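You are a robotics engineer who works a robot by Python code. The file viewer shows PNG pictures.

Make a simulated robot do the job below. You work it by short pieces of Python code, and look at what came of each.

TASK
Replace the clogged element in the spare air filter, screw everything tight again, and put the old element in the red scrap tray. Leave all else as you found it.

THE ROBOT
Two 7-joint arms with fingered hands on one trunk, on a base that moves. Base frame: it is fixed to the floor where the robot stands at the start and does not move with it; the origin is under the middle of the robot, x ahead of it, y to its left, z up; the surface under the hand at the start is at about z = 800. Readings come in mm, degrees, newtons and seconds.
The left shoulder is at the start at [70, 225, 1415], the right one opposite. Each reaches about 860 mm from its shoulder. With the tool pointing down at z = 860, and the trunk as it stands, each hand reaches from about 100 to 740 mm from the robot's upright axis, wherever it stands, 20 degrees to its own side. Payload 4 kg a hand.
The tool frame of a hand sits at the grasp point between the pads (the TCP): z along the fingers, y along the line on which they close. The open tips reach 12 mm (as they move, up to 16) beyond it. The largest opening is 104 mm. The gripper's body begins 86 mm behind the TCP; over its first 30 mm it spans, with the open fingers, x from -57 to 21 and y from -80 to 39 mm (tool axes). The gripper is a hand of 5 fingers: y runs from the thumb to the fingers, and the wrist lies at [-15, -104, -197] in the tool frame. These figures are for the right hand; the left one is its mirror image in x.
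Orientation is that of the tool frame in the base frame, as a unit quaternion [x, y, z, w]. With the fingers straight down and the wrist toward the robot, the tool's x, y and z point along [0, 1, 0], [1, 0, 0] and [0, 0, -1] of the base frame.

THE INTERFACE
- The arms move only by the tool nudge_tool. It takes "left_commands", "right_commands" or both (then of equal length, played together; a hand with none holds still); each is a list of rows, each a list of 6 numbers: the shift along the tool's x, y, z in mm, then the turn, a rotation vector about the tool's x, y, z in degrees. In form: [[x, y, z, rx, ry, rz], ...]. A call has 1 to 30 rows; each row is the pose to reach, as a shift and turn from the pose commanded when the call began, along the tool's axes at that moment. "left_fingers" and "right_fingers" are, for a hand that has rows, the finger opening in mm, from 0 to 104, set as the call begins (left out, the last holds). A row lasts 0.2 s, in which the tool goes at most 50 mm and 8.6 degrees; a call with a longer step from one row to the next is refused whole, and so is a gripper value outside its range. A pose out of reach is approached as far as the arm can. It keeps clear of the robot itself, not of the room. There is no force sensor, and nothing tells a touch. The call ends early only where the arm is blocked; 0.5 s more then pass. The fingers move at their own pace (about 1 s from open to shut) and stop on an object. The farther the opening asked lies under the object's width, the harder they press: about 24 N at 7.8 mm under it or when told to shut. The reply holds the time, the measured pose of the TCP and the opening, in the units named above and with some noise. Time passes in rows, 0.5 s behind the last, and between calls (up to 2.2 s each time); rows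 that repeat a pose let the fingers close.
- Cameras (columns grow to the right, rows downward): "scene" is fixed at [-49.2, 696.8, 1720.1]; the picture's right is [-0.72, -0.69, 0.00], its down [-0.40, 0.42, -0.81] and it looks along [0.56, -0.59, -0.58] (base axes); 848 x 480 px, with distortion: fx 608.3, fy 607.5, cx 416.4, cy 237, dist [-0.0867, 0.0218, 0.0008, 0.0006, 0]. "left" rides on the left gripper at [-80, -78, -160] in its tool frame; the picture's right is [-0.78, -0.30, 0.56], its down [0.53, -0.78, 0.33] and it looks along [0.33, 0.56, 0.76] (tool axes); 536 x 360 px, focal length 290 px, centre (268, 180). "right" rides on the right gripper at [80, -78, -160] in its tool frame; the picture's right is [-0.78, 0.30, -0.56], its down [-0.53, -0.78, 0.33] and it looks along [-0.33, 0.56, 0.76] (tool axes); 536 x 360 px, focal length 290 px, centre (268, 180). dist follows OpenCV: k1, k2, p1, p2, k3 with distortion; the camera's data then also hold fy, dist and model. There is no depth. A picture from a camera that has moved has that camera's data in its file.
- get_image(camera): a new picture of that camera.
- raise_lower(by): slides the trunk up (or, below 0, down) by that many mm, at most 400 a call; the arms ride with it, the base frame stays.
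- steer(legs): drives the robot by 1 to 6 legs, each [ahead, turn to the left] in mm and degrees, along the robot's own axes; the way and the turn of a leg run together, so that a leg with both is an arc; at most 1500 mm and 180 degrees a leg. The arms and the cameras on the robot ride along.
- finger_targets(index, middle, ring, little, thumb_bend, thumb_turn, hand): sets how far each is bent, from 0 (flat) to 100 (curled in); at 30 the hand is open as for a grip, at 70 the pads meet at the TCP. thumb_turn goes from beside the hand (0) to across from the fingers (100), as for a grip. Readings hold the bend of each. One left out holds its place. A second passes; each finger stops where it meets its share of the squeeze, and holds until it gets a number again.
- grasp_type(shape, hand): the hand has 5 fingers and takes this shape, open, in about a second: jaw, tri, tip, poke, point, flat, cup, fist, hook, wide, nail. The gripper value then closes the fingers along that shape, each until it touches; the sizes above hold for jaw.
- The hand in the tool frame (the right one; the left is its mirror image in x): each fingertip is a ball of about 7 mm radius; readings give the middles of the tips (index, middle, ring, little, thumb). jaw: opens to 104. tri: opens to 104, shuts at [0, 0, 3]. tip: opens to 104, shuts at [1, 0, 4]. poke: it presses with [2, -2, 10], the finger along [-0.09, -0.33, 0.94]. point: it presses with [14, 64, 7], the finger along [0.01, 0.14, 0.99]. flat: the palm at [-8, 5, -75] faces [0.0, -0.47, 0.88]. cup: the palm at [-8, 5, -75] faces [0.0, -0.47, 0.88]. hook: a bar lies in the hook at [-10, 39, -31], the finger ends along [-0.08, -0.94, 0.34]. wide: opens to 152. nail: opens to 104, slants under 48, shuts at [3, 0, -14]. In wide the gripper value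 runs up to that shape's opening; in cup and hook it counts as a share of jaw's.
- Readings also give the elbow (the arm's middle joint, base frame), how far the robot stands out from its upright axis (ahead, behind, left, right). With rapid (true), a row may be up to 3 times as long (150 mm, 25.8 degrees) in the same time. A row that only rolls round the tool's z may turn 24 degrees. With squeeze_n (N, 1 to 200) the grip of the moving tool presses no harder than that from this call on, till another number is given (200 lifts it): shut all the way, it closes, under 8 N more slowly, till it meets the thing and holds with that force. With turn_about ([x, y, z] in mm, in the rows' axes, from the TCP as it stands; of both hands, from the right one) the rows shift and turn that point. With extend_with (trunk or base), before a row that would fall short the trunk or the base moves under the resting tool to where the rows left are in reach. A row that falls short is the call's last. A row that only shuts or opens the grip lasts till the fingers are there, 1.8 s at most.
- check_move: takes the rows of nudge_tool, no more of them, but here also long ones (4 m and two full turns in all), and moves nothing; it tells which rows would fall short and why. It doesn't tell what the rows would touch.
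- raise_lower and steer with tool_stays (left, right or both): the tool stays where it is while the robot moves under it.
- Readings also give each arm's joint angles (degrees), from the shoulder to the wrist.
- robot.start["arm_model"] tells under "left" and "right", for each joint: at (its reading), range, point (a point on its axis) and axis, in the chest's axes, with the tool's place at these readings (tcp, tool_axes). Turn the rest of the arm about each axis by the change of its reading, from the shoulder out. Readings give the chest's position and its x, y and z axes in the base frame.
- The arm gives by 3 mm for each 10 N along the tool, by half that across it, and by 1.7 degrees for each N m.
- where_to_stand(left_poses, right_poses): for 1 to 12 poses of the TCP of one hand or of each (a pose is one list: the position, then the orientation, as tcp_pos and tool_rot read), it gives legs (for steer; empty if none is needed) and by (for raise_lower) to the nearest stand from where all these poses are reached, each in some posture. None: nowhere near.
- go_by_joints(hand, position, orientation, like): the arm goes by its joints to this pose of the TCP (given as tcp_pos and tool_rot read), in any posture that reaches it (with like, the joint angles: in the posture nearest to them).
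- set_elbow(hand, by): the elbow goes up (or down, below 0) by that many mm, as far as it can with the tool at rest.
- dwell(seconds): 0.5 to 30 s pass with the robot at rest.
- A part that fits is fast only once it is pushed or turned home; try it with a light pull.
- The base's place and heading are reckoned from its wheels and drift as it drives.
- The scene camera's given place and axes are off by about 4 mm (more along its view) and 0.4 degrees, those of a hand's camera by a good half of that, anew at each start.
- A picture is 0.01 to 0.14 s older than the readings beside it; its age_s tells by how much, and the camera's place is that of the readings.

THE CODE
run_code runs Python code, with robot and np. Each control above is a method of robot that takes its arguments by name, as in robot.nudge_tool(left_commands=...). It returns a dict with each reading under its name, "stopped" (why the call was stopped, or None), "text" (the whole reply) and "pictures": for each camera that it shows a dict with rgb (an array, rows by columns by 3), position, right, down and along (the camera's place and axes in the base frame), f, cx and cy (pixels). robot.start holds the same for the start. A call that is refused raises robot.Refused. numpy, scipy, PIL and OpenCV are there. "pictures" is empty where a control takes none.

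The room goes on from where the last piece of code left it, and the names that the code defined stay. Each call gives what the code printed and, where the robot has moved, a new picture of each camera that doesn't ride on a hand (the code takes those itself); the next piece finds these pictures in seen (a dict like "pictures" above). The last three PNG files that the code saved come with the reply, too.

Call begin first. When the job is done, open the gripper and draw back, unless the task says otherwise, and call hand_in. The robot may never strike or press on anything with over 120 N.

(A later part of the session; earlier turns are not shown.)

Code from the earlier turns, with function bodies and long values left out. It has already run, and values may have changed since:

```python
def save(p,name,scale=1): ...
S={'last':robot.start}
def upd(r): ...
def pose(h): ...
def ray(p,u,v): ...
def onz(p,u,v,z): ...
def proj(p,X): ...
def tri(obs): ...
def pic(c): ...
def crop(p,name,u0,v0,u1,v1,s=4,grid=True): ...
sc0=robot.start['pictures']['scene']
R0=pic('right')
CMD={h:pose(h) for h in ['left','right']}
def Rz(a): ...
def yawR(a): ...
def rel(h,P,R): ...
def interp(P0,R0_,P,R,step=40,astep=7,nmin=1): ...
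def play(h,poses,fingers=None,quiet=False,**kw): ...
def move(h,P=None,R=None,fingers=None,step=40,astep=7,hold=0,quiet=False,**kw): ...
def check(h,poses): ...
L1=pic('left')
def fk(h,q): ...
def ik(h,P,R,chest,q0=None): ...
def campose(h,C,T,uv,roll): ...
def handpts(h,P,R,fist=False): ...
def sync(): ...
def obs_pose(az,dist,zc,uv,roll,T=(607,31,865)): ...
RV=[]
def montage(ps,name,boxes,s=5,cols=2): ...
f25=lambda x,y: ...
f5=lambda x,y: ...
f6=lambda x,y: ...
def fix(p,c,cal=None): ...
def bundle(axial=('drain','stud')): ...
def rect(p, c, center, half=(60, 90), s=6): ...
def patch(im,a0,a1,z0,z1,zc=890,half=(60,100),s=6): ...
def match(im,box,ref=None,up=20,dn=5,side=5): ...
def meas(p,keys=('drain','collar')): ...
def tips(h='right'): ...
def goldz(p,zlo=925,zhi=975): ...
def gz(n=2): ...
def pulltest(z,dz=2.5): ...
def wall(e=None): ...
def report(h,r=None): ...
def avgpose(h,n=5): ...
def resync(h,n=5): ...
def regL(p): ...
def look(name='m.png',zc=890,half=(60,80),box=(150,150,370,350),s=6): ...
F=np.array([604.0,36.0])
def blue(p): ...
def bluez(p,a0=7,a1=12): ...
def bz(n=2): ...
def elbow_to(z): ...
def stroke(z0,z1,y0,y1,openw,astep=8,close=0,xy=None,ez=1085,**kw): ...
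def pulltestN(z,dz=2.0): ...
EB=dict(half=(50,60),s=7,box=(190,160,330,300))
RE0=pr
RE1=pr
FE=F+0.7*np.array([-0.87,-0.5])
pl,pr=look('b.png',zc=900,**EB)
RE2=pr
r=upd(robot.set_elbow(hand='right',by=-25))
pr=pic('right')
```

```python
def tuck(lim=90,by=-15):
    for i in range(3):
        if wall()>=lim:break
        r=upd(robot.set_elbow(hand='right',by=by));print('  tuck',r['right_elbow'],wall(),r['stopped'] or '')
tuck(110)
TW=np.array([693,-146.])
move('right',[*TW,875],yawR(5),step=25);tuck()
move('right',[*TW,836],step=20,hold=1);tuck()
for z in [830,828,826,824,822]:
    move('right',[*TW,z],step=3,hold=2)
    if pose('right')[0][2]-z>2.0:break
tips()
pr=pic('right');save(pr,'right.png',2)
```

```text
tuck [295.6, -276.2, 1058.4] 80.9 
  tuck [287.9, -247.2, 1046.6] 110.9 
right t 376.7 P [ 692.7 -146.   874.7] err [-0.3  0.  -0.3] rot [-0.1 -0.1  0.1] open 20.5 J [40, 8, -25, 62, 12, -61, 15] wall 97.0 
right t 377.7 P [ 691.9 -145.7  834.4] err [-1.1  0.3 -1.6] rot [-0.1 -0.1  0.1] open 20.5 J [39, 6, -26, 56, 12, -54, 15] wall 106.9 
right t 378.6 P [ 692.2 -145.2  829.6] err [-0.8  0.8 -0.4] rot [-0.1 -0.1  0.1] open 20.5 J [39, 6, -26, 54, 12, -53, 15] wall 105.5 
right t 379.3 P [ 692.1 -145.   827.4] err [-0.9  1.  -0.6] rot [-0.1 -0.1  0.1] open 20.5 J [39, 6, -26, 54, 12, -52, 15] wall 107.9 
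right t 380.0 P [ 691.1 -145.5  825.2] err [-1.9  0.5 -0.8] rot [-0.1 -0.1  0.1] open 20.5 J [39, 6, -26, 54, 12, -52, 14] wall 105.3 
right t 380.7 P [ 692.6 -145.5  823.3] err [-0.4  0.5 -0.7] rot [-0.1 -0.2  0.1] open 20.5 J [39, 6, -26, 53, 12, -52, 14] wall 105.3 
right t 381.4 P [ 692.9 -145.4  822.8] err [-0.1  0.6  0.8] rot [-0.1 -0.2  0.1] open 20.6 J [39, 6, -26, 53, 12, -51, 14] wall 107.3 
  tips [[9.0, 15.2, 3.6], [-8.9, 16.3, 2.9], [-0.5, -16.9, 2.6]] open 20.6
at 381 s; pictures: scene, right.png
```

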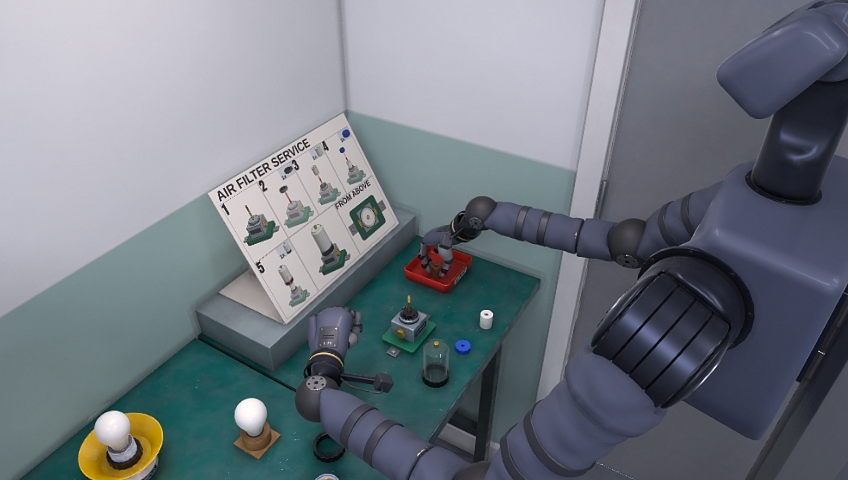

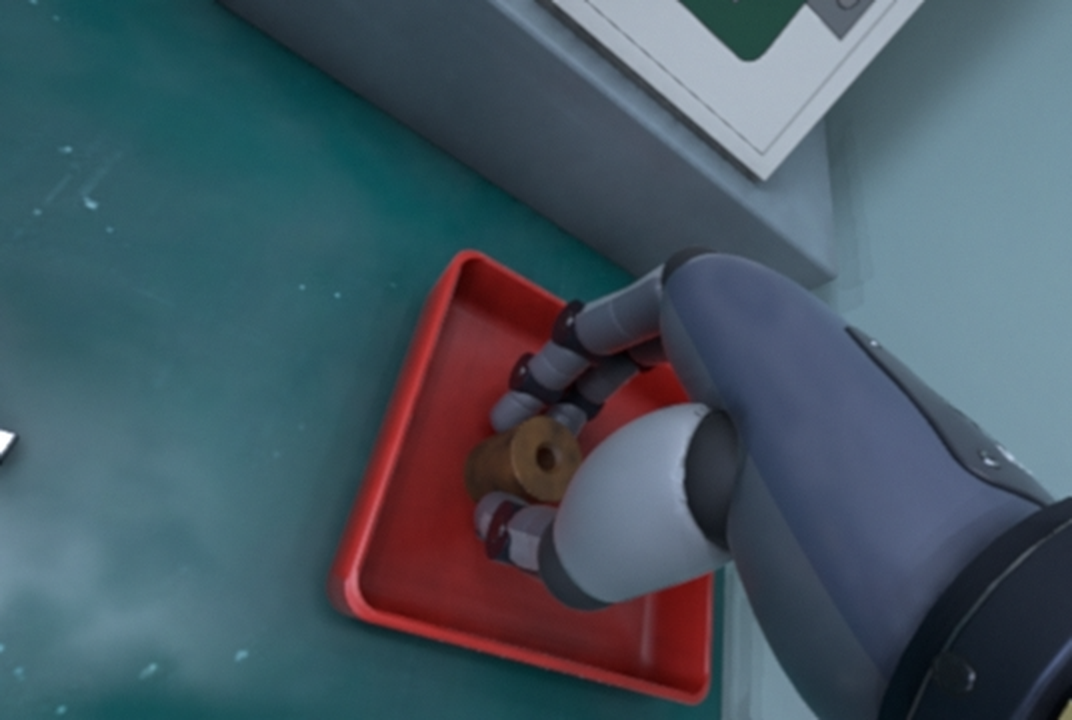

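```python
move('right',[*TW,823.3],hold=1,quiet=True)
move('right',fingers=40,hold=4);tips()
move('right',[*TW,860],step=10);tuck(100)
move('right',[*TW,900],step=20);tuck(110)
RT=pic('right')
for P in [(645,-135,900),(600,-122,900),(550,-110,900),(505,-100,900)]:
    move('right',P,yawR(0),step=20);tuck(110)
move('right',fingers=46,hold=2)
RW1=pic('right')
montage([RT,RW1],'m.png',[(120,150,360,350)]*2,s=4)
```

```text
right t 383.9 P [ 692.5 -145.6  821.7] err [-0.5  0.4 -1.6] rot [-0.1 -0.1  0.1] open 41.0 J [39, 6, -26, 53, 12, -52, 14] wall 107.3 
  tips [[8.3, 26.8, 4.2], [-8.5, 26.7, 2.7], [-0.6, -27.7, 3.3]] open 41.0
right t 385.1 P [ 692.9 -144.7  858.6] err [-0.1  1.3 -1.4] rot [-0.1 -0.1  0.1] open 41.0 J [39, 7, -25, 60, 12, -58, 15] wall 99.8 
  tuck [285.7, -212.1, 1042.7] 145.6 
right t 387.0 P [ 691.5 -145.4  901.1] err [-1.5  0.6  1.1] rot [ 0.  -0.2  0.2] open 41.0 J [38, 3, -15, 66, 6, -66, 8] wall 124.0 
right t 388.0 P [ 643.6 -134.8  900.2] err [-1.4  0.2  0.2] rot [ 0.2 -0.3  0. ] open 41.0 J [33, 10, -27, 80, 7, -72, 26] wall 91.3 
  tuck [254.3, -238.1, 1020.3] 127.0 
right t 389.8 P [ 598.7 -121.   898.9] err [-1.3  1.  -1.1] rot [ 0.2 -0.2 -0.2] open 41.0 J [27, 11, -29, 91, 5, -77, 30] wall 90.1 
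  tuck [218.4, -245.3, 1001.5] 127.7 
right t 391.8 P [ 548.5 -109.9  899. ] err [-1.5  0.1 -1. ] rot [ 0.  -0.3  0. ] open 41.0 J [20, 13, -31, 102, 2, -81, 33] wall 86.8 
  tuck [182.2, -252.8, 986.7] 128.2 
right t 393.8 P [504.5 -99.8 898.8] err [-0.5  0.2 -1.2] rot [ 0.1 -0.4 -0.1] open 41.0 J [14, 12, -31, 110, -2, -84, 33] wall 102.2 
  tuck [144.0, -242.5, 972.0] 146.4 
right t 395.4 P [504.9 -99.4 899.1] err [-0.1  0.6 -0.9] rot [ 0.1 -0.1  0. ] open 45.4 J [10, 5, -24, 110, -7, -83, 25] wall 144.7
at 395 s; pictures: scene, m.png
```

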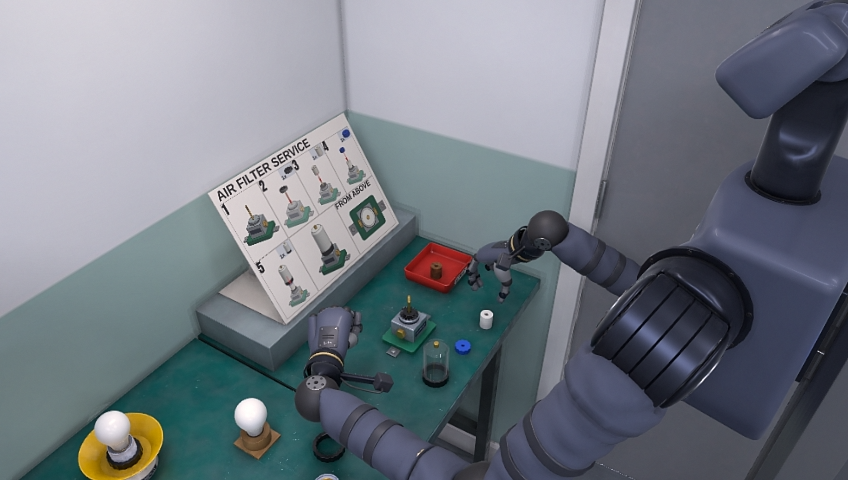

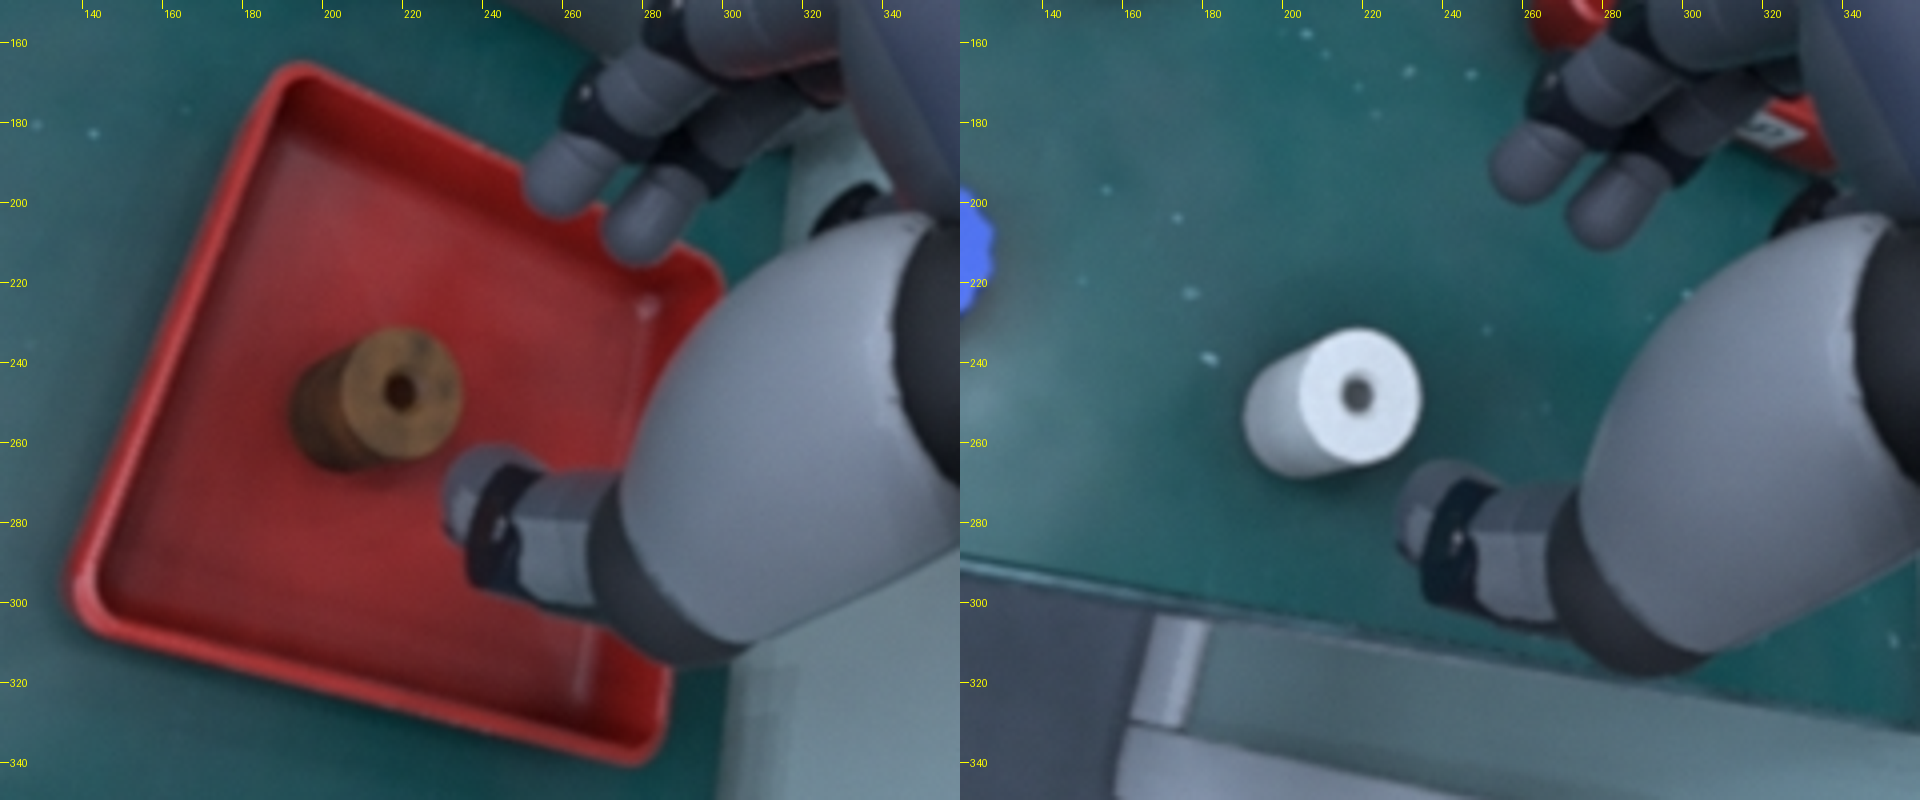

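```python
print(onz(fix(RW1,'right'),120+(1360-960)/4-.5,150+396/4-.5,831))
EW=np.array([505,-100.5])
move('right',[*EW,860],step=20);tuck(100)
move('right',[*EW,823],step=10,hold=2)
RW2=pic('right')
montage([RE0,RW2],'m.png',[(200,170,320,290)]*2,s=7)
```

```text
[ 505.6 -102.8  831. ]
right t 396.5 P [503.3 -99.9 858.7] err [-1.7  0.6 -1.3] rot [ 0.1 -0.1  0. ] open 45.4 J [12, 13, -33, 105, -4, -77, 36] wall 100.6 
right t 398.0 P [504.6 -98.5 821.7] err [-0.4  2.  -1.3] rot [ 0.1 -0.1  0. ] open 45.4 J [10, 13, -33, 100, -5, -70, 37] wall 101.0
at 398 s; pictures: scene, m.png
```

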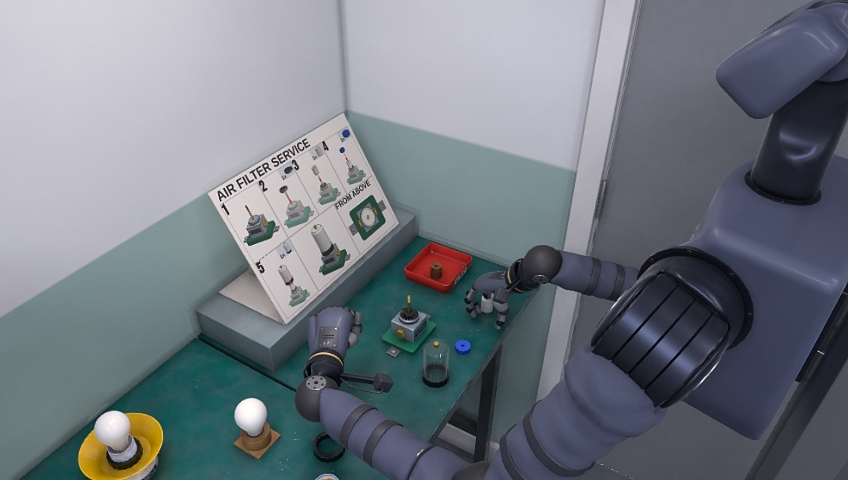

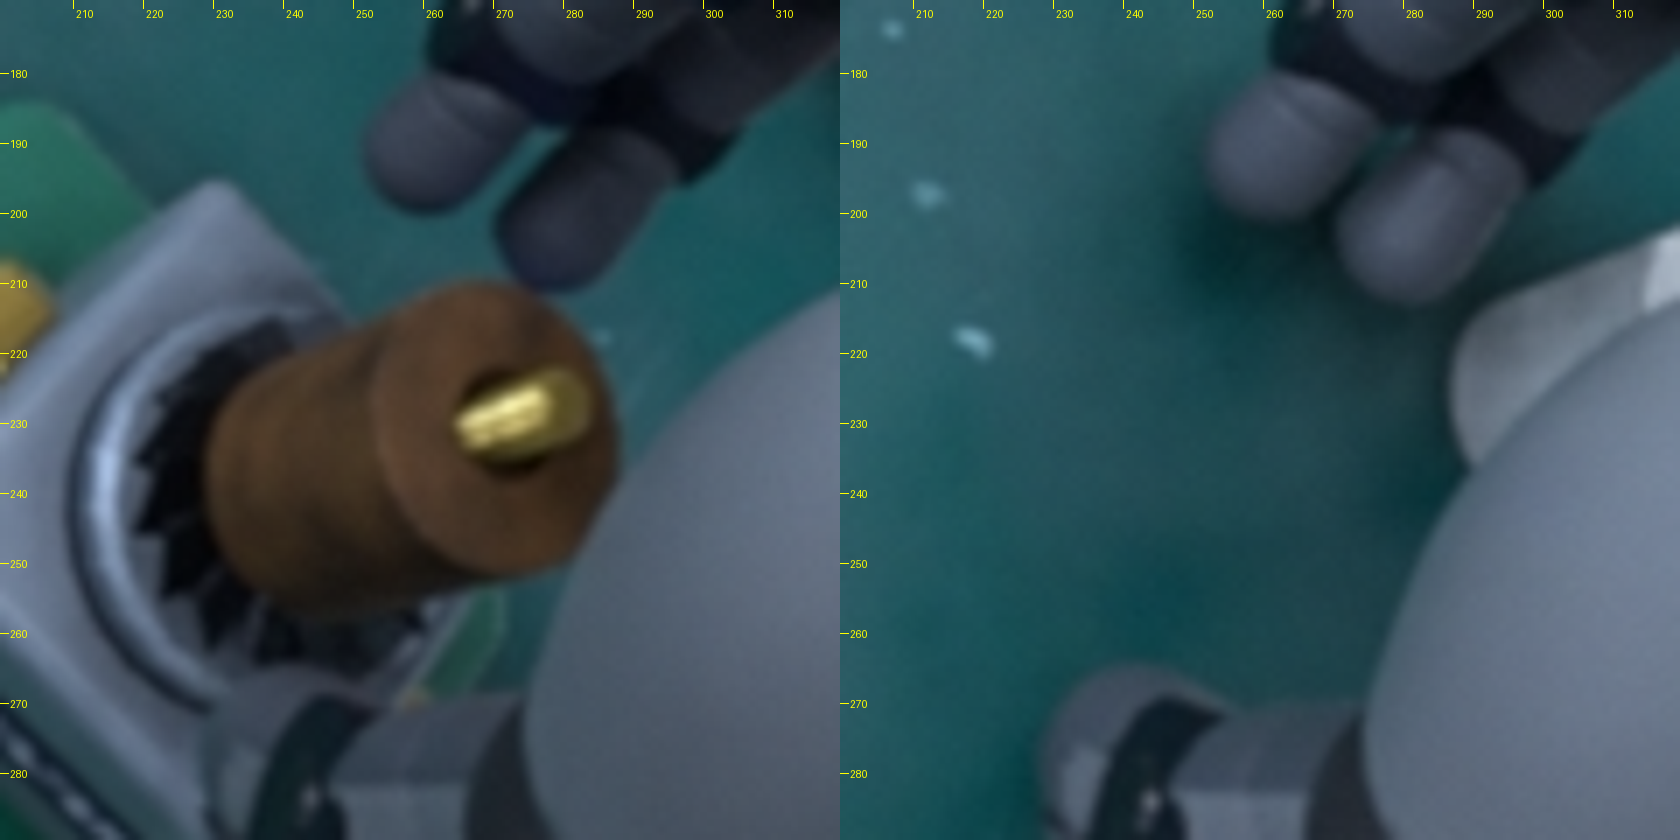

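```python
sc1=pic('scene');pr=pic('right');pl=pic('left')
montage([sc0,sc1],'m.png',[(430,250,550,370)]*2,s=7)
save(pr,'right.png',2);save(pl,'left.png',2)
print(S['last']['text'])
```

```text
time_s: 398.0
left_tcp_pos: [619.6, 181.3, 916.9]
left_tool_rot: [0.845, 0.342, 0.11, 0.397]
left_opening: 0.0
left_shape: fist
left_bend: [100.0, 100.0, 100.0, 100.0, 85.0, 85.0]
left_fingertips: [[-5.8, -4.9, -57.3], [9.6, -6.9, -57.9], [25.2, -9.7, -62.9], [36.7, -10.7, -66.8], [-19.9, 18.1, -18.6]]
left_joint angles: [17.2, 17.5, -1.4, 69.9, 103.4, -53.1, -84.8]
left_elbow: [180.8, 325.9, 998.9]
right_tcp_pos: [504.6, -98.5, 821.7]
right_tool_rot: [0.707, 0.707, 0.001, 0.0]
right_opening: 45.4
right_shape: tri
right_bend: [53.0, 53.0, 95.0, 96.0, 54.0, 100.0]
right_fingertips: [[7.6, 30.0, 3.6], [-9.2, 30.4, 2.7], [-25.4, -7.5, -57.0], [-36.7, -8.1, -62.1], [0.4, -30.7, 3.0]]
right_joint angles: [10.1, 12.7, -33.2, 99.7, -5.1, -70.5, 36.7]
right_elbow: [144.7, -288.9, 976.1]
right joints allow a turn about the tool's z of: [50.0, -210.0]
trunk travel left (down, up): [-789.0, 151.0]
robot x, y, heading: [-0.8, -1.6, -0.1]
stands out: [650.0, 270.0, 409.0, 357.0]
chest position: [0.3, 0.2, 1294.3]
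chest axes: [[1.0, 0.0, -0.0001], [0.0, 1.0, -0.0001], [0.0001, 0.0001, 1.0]]
at 398 s; pictures: m.png, right.png, left.png
```

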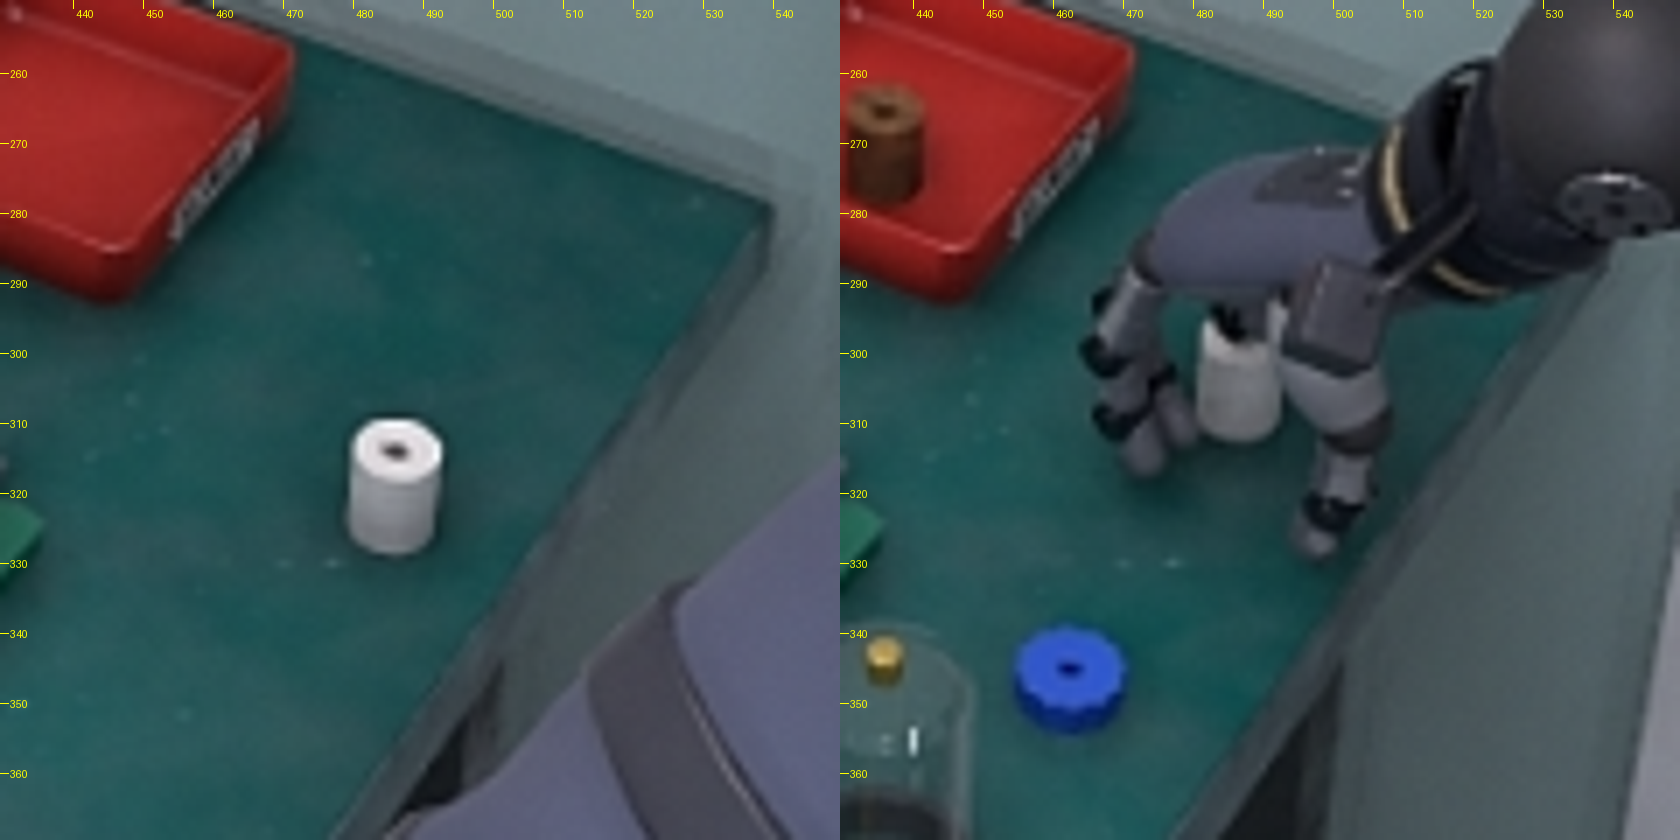

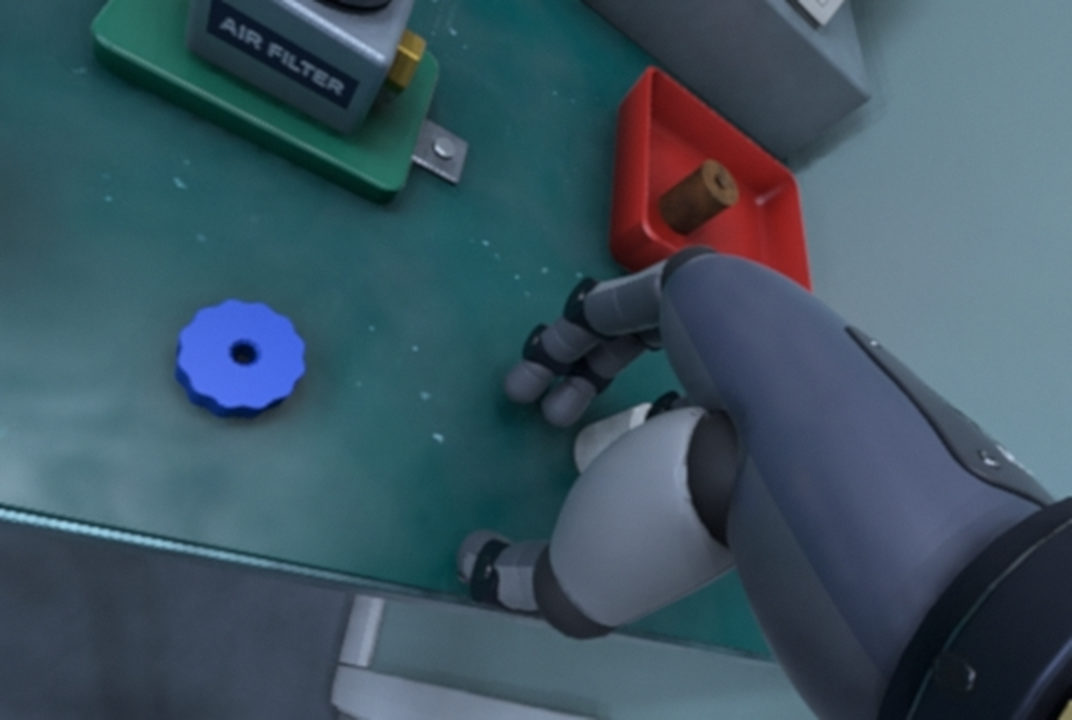

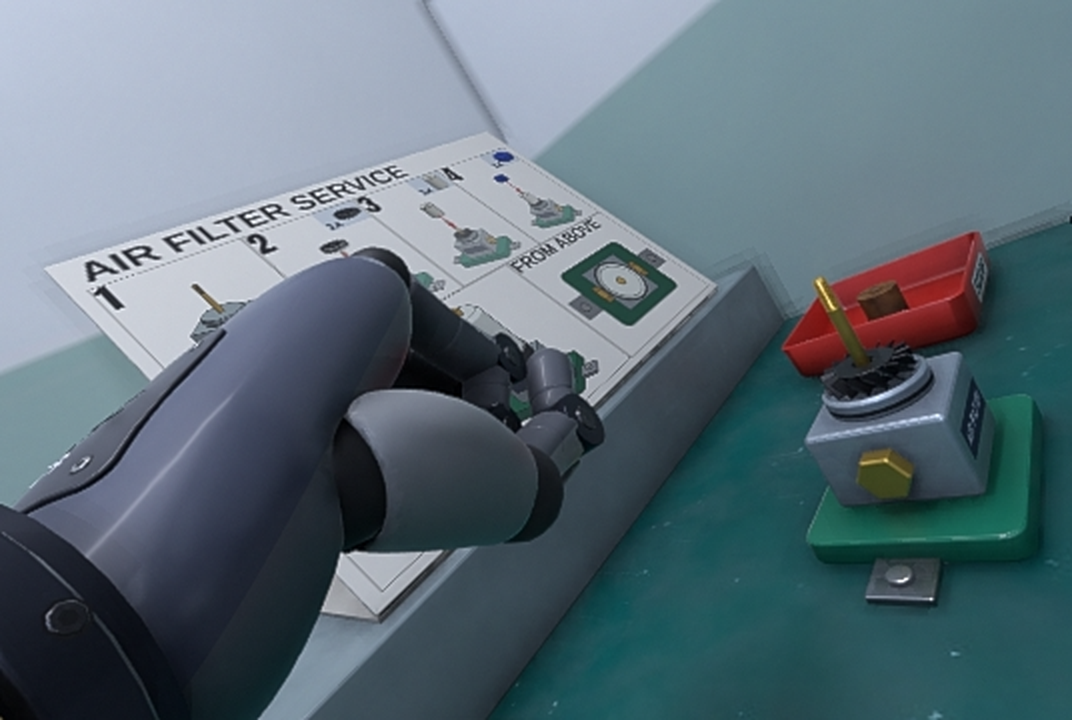

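```python
move('right',[*EW,860],step=8,hold=1);tuck(100)
RW3=pic('right')
move('right',[*EW,900],step=15,hold=2);tuck(100)
RW4=pic('right');sc2=pic('scene')
montage([RW3,RW4],'m.png',[(160,160,360,340)]*2,s=4.5)
crop(sc2,'c.png',430,250,550,370,7)
```

```text
right t 399.4 P [504.8 -99.5 858.2] err [-0.2  1.  -1.8] rot [ 0.1 -0.1  0. ] open 45.4 J [12, 13, -33, 105, -3, -77, 36] wall 96.4 
  tuck [131.8, -250.4, 972.3] 141.3 
right t 401.4 P [503.8 -98.9 899.2] err [-1.2  1.6 -0.8] rot [ 0.1 -0.1  0. ] open 45.7 J [14, 12, -31, 110, -2, -84, 34] wall 101.9
at 401 s; pictures: scene, m.png, c.png
```

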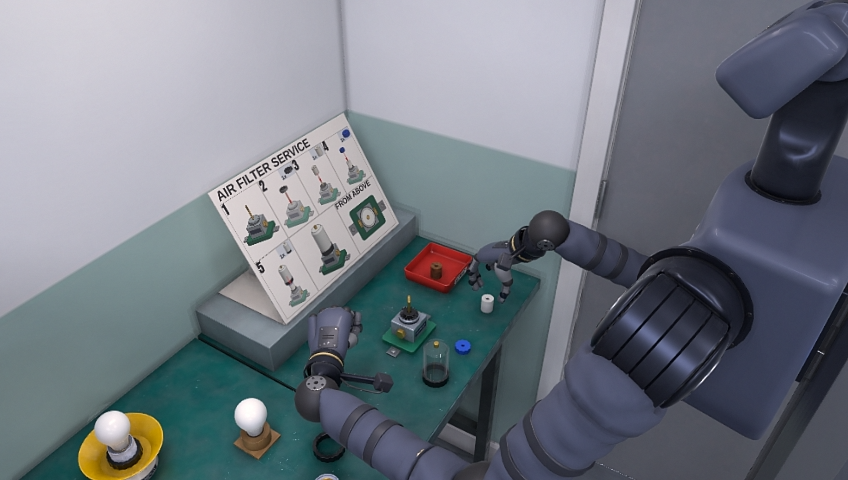

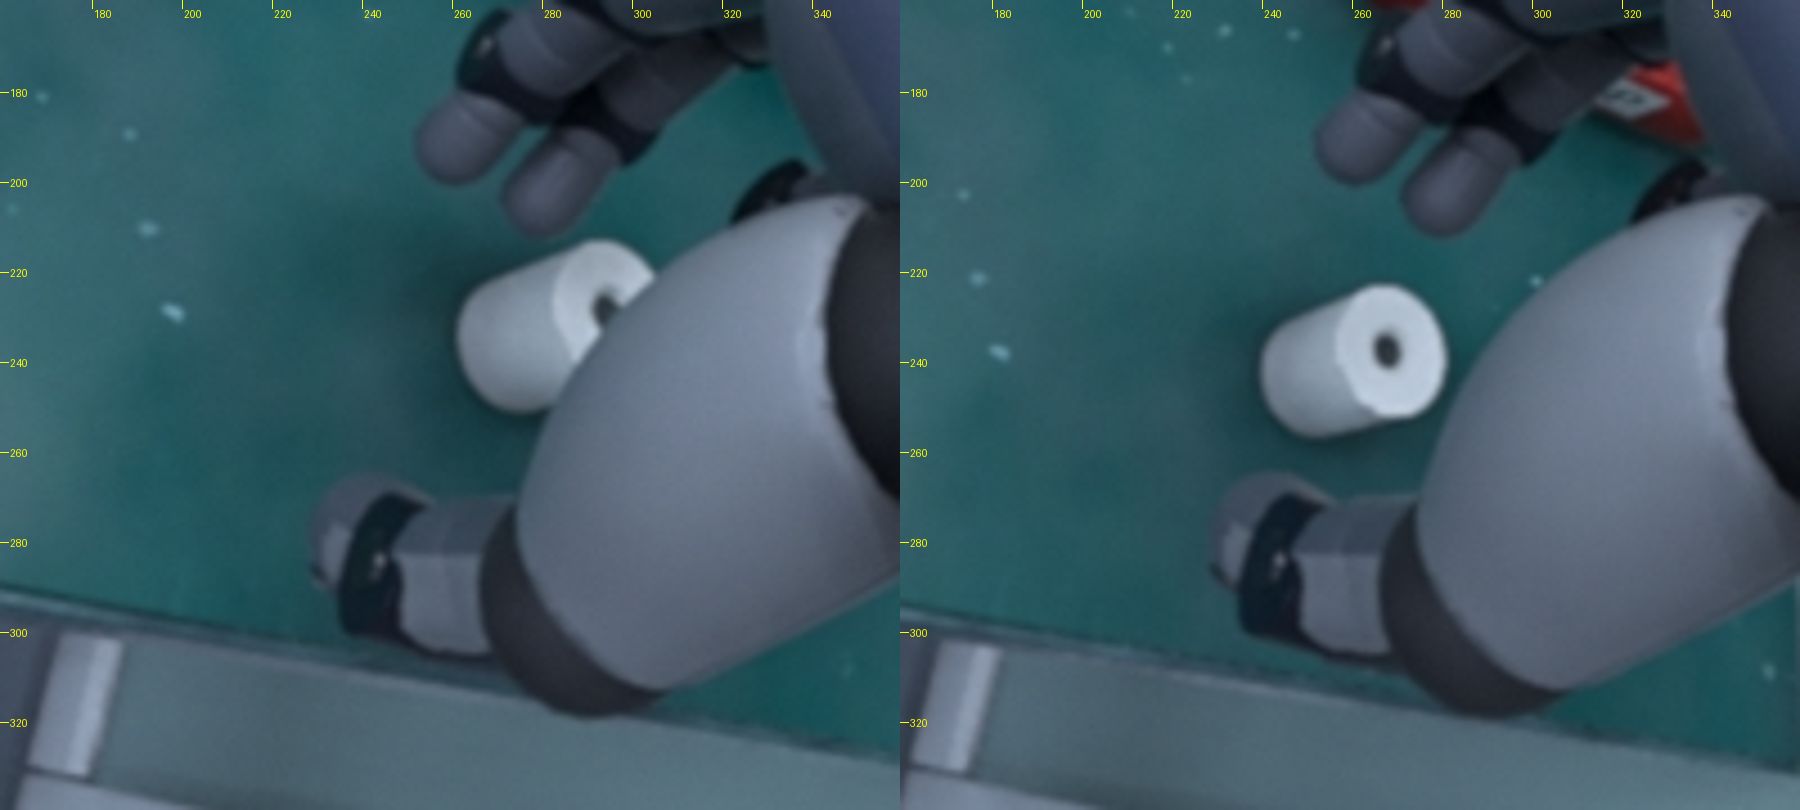

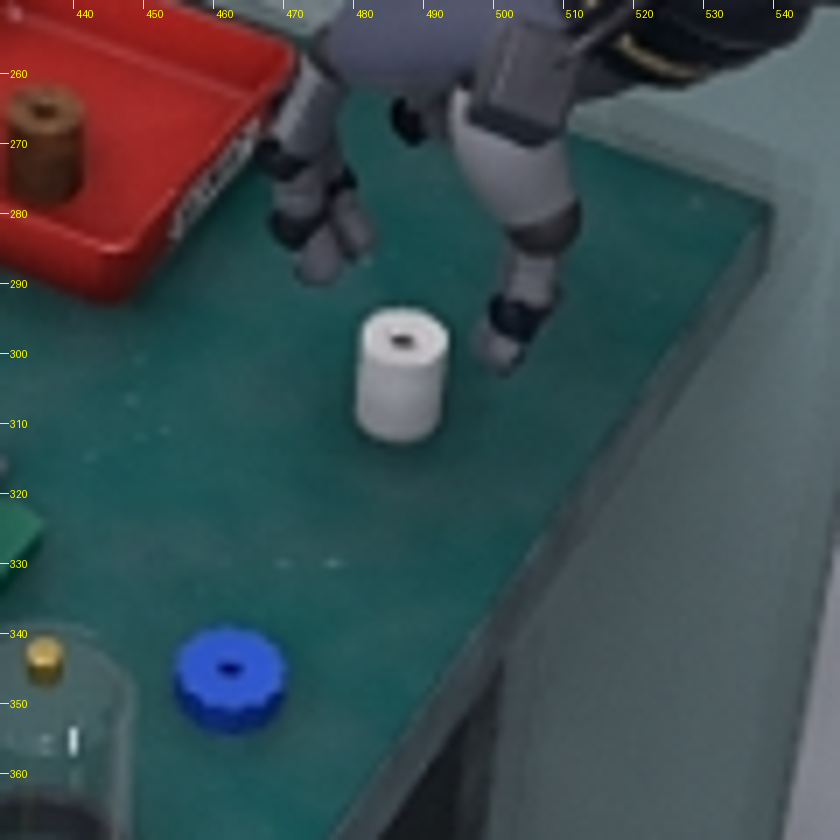

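```python
a=onz(fix(RW4,'right'),160+(1387-900)/4.5-.5,160+350/4.5-.5,830);b=onz(fix(RW3,'right'),160+607/4.5-.5,160+309/4.5-.5,830)
print(a,b,onz(sc2,430+402/7-.5,250+341/7-.5,830)-onz(sc0,430+395/7-.5,250+451/7-.5,830))
EW=(a[:2]+b[:2])/2+[0.5,-0.5]
move('right',[*EW,890],step=15);tuck(100)
move('right',[*EW,855],step=12,hold=2);tuck(100)
RW5=pic('right')
crop(RW5,'c.png',180,170,320,300,7)
```

```text
[ 536.9 -142.1  830. ] [ 537.1 -143.8  830. ] [ 30.1 -41.2   0. ]
right t 402.6 P [ 537.2 -143.   889.3] err [-0.3  0.5 -0.7] rot [ 0.1 -0.1  0. ] open 45.7 J [16, 16, -26, 105, 4, -79, 30] wall 77.5 
  tuck [165.3, -270.4, 980.4] 114.6 
right t 404.4 P [ 535.8 -141.5  853.5] err [-1.7  2.  -1.5] rot [ 0.  -0.2  0. ] open 45.7 J [13, 13, -24, 100, 1, -73, 27] wall 98.6 
  tuck [140.8, -235.0, 971.2] 154.4
at 405 s; pictures: scene, c.png
```

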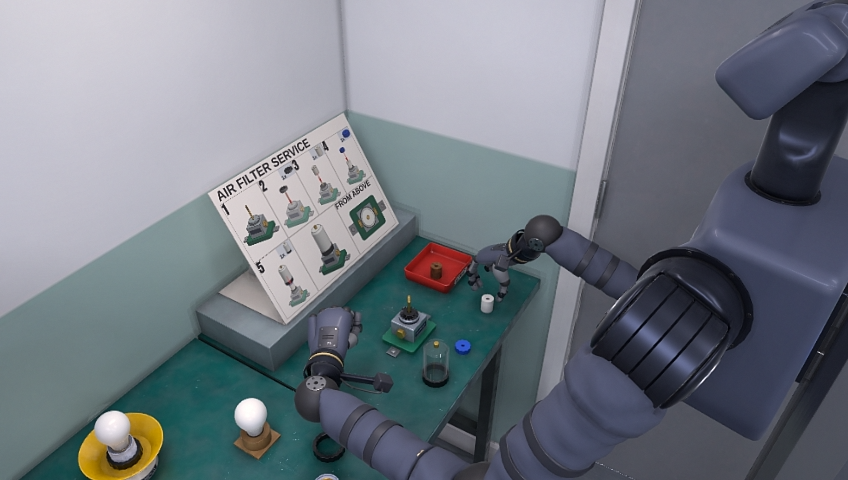

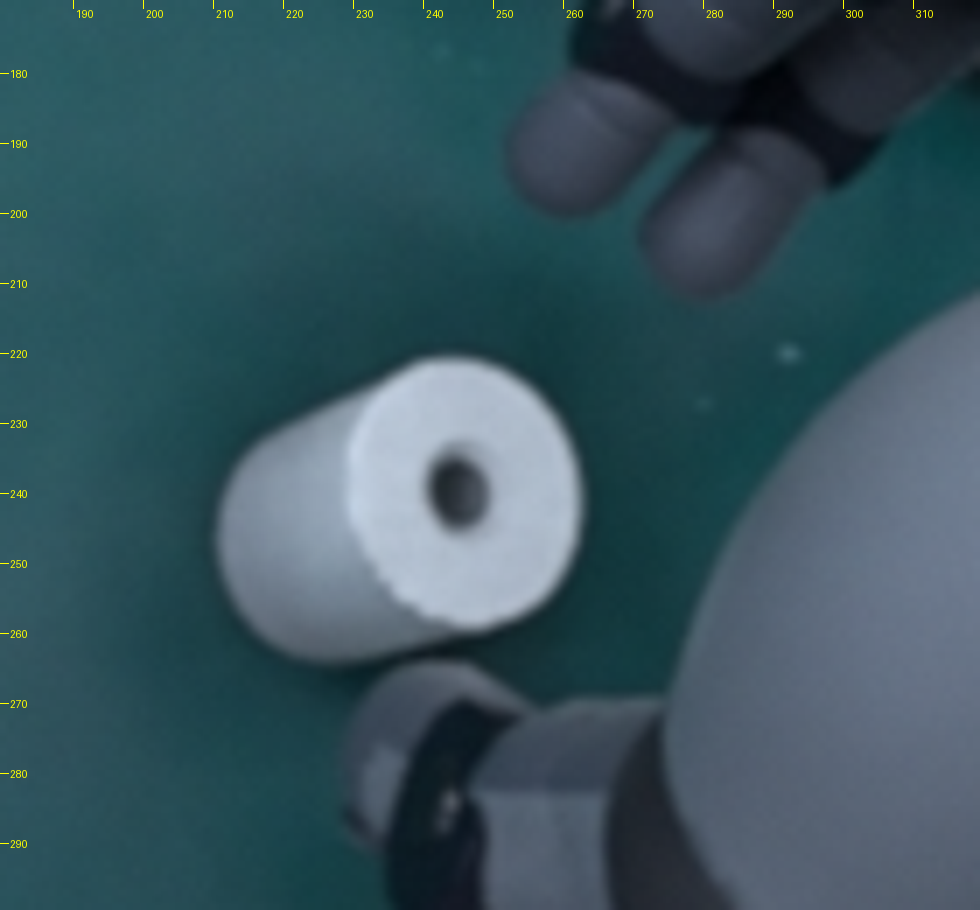

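```python
def camtool(p,P,R):
    q=fix(p,'right');o=dict(f=q['f'],cx=q['cx'],cy=q['cy'])
    o['position']=R.inv().apply(q['position']-P)
    for k in ['right','down','along']:o[k]=R.inv().apply(q[k])
    return o
cts=[camtool(p,*ps) for p,ps in RV]
CT=dict(cts[0])
for k in ['position','right','down','along']:CT[k]=np.mean([c[k] for c in cts],0)
print(CT['position'],np.std([c['position'] for c in cts],0))
print('old el open',onz(CT,270.3,230.3,-8),'held',onz(CT,272.3,227.5,-8.3))
t=onz(CT,180+465/7-.5,170+494/7-.5,854-830.5);print('new',t)
EW=EW+CMD['right'][1].apply([t[0]-0,t[1]-1.0,0])[:2];print(EW)
move('right',[*EW,845],step=5,quiet=True)
move('right',[*EW,823.5],step=6,hold=2)
RW6=pic('right')
montage([RE1,RW6],'m.png',[(200,170,320,290)]*2,s=7)
```

```text
[  77.9  -76.4 -159.5] [0.5 0.4 0.7]
old el open [-2.3  1.2 -8. ] held [-2.9  3.5 -8.3]
new [-2.6  0.5 23.5]
[ 536.9 -146.1]
right t 407.6 P [ 537.3 -145.4  823.6] err [0.4 0.7 0.1] rot [ 0.1 -0.1 -0.2] open 45.7 J [11, 12, -24, 96, 0, -67, 27] wall 102.3
at 408 s; pictures: scene, m.png
```

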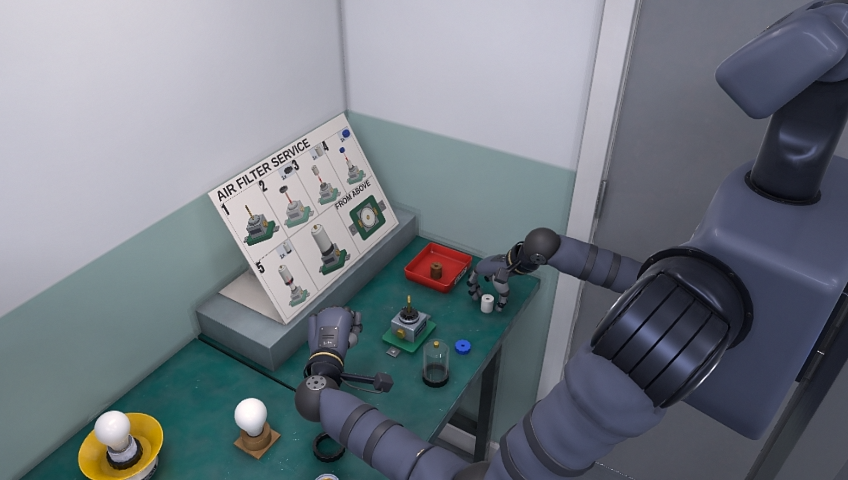

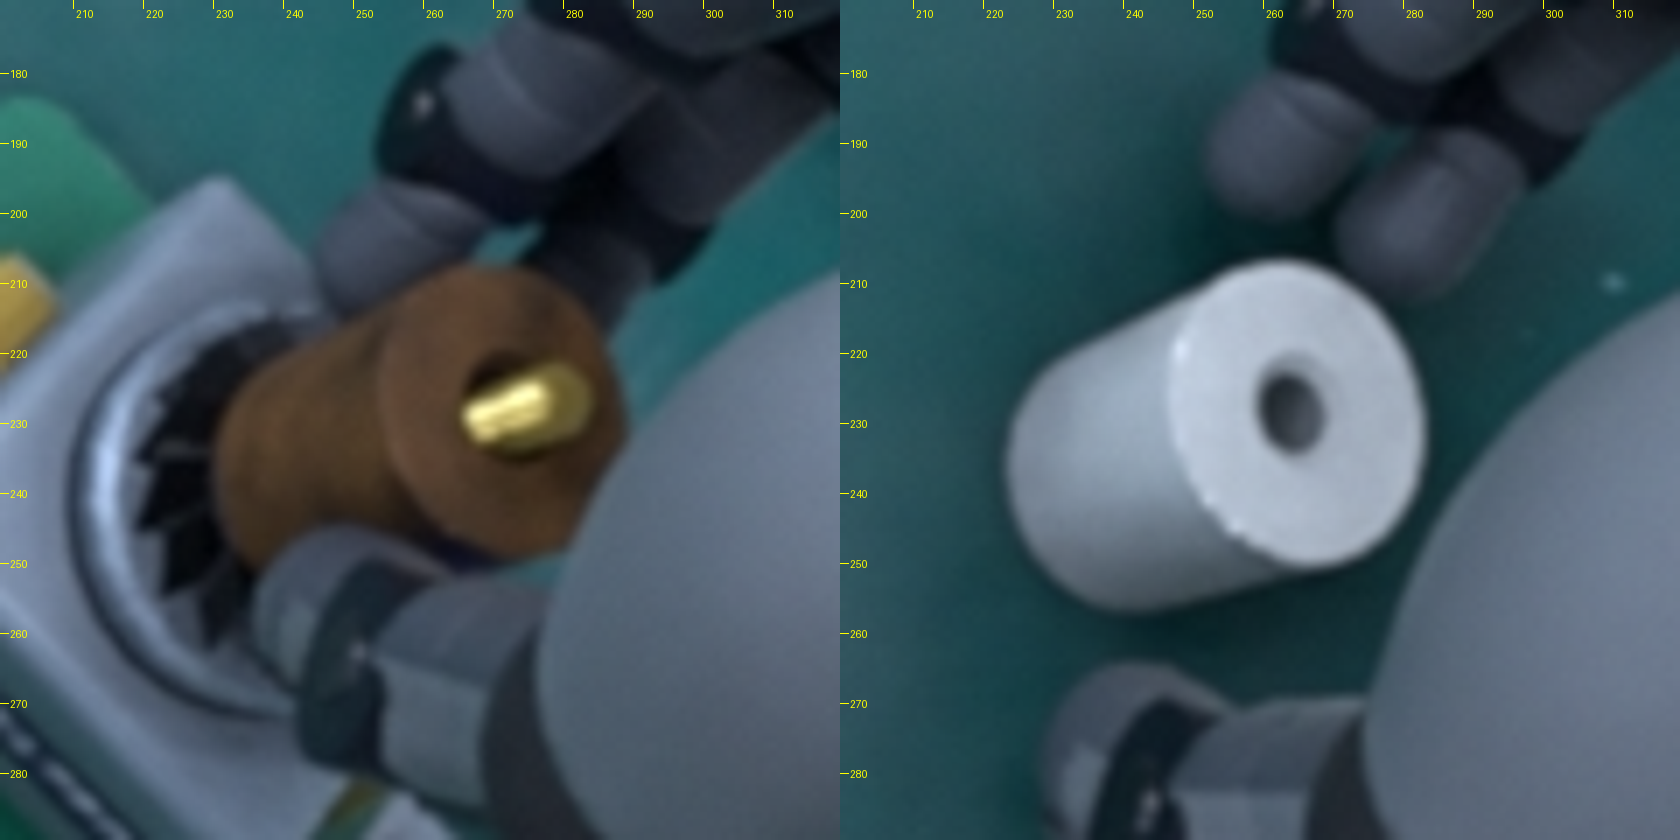

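```python
print(proj(CT,[[9.1,30,4],[-9.1,30,4],[0,-30.5,3]]))
for z in [-8,-9.5,-11.5]:
    print(z,'old open',onz(CT,270.3,230.3,z),'old held',onz(CT,272.3,228,z),'new',onz(CT,200+(1297-840)/7-.5,170+412/7-.5,z))
```

```text
[[260.1 190.7]
 [279.7 203.5]
 [242.  277.9]]
-8 old open [-2.3  1.2 -8. ] old held [-3.2  3.3 -8. ] new [ 1.8  0.3 -8. ]
-9.5 old open [-1.5  0.4 -9.5] old held [-2.4  2.5 -9.5] new [ 2.6 -0.4 -9.5]
-11.5 old open [ -0.5  -0.6 -11.5] old held [ -1.3   1.5 -11.5] new [  3.6  -1.4 -11.5]
at 408 s; pictures: none, as the robot has not moved
```

```python
EW=EW+CMD['right'][1].apply([2.6,-1.5,0])[:2]
move('right',[*EW,822],hold=2)
RW7=pic('right')
move('right',fingers=0,squeeze_n=10,hold=6);tips()
RW8=pic('right')
move('right',[*EW,850],step=7,hold=1);tips();tuck(100)
RW9=pic('right')
montage([RE2,RW7,RW8,RW9],'m.png',[(200,170,320,290)]*4,s=6)
```

```text
right t 408.5 P [ 535.1 -142.3  822. ] err [-0.3  1.2  0. ] rot [ 0.1 -0.1 -0.1] open 45.7 J [11, 12, -24, 96, -1, -67, 27] wall 103.2 
right t 411.3 P [ 535.2 -142.5  822.1] err [-0.2  1.   0.1] rot [ 0.1 -0.1 -0.1] open 20.6 J [11, 12, -24, 96, -1, -67, 27] wall 103.2 
  tips [[10.0, 16.5, 4.0], [-9.1, 17.7, 3.8], [-0.5, -17.9, 2.7]] open 20.6
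right t 412.4 P [ 535.6 -143.2  848.3] err [ 0.2  0.3 -1.7] rot [ 0.1 -0.1 -0.1] open 20.6 J [12, 12, -24, 100, 0, -72, 27] wall 100.0 
  tips [[10.0, 16.5, 4.0], [-9.1, 17.7, 3.8], [-0.5, -17.9, 2.7]] open 20.6
at 412 s; pictures: scene, m.png
```

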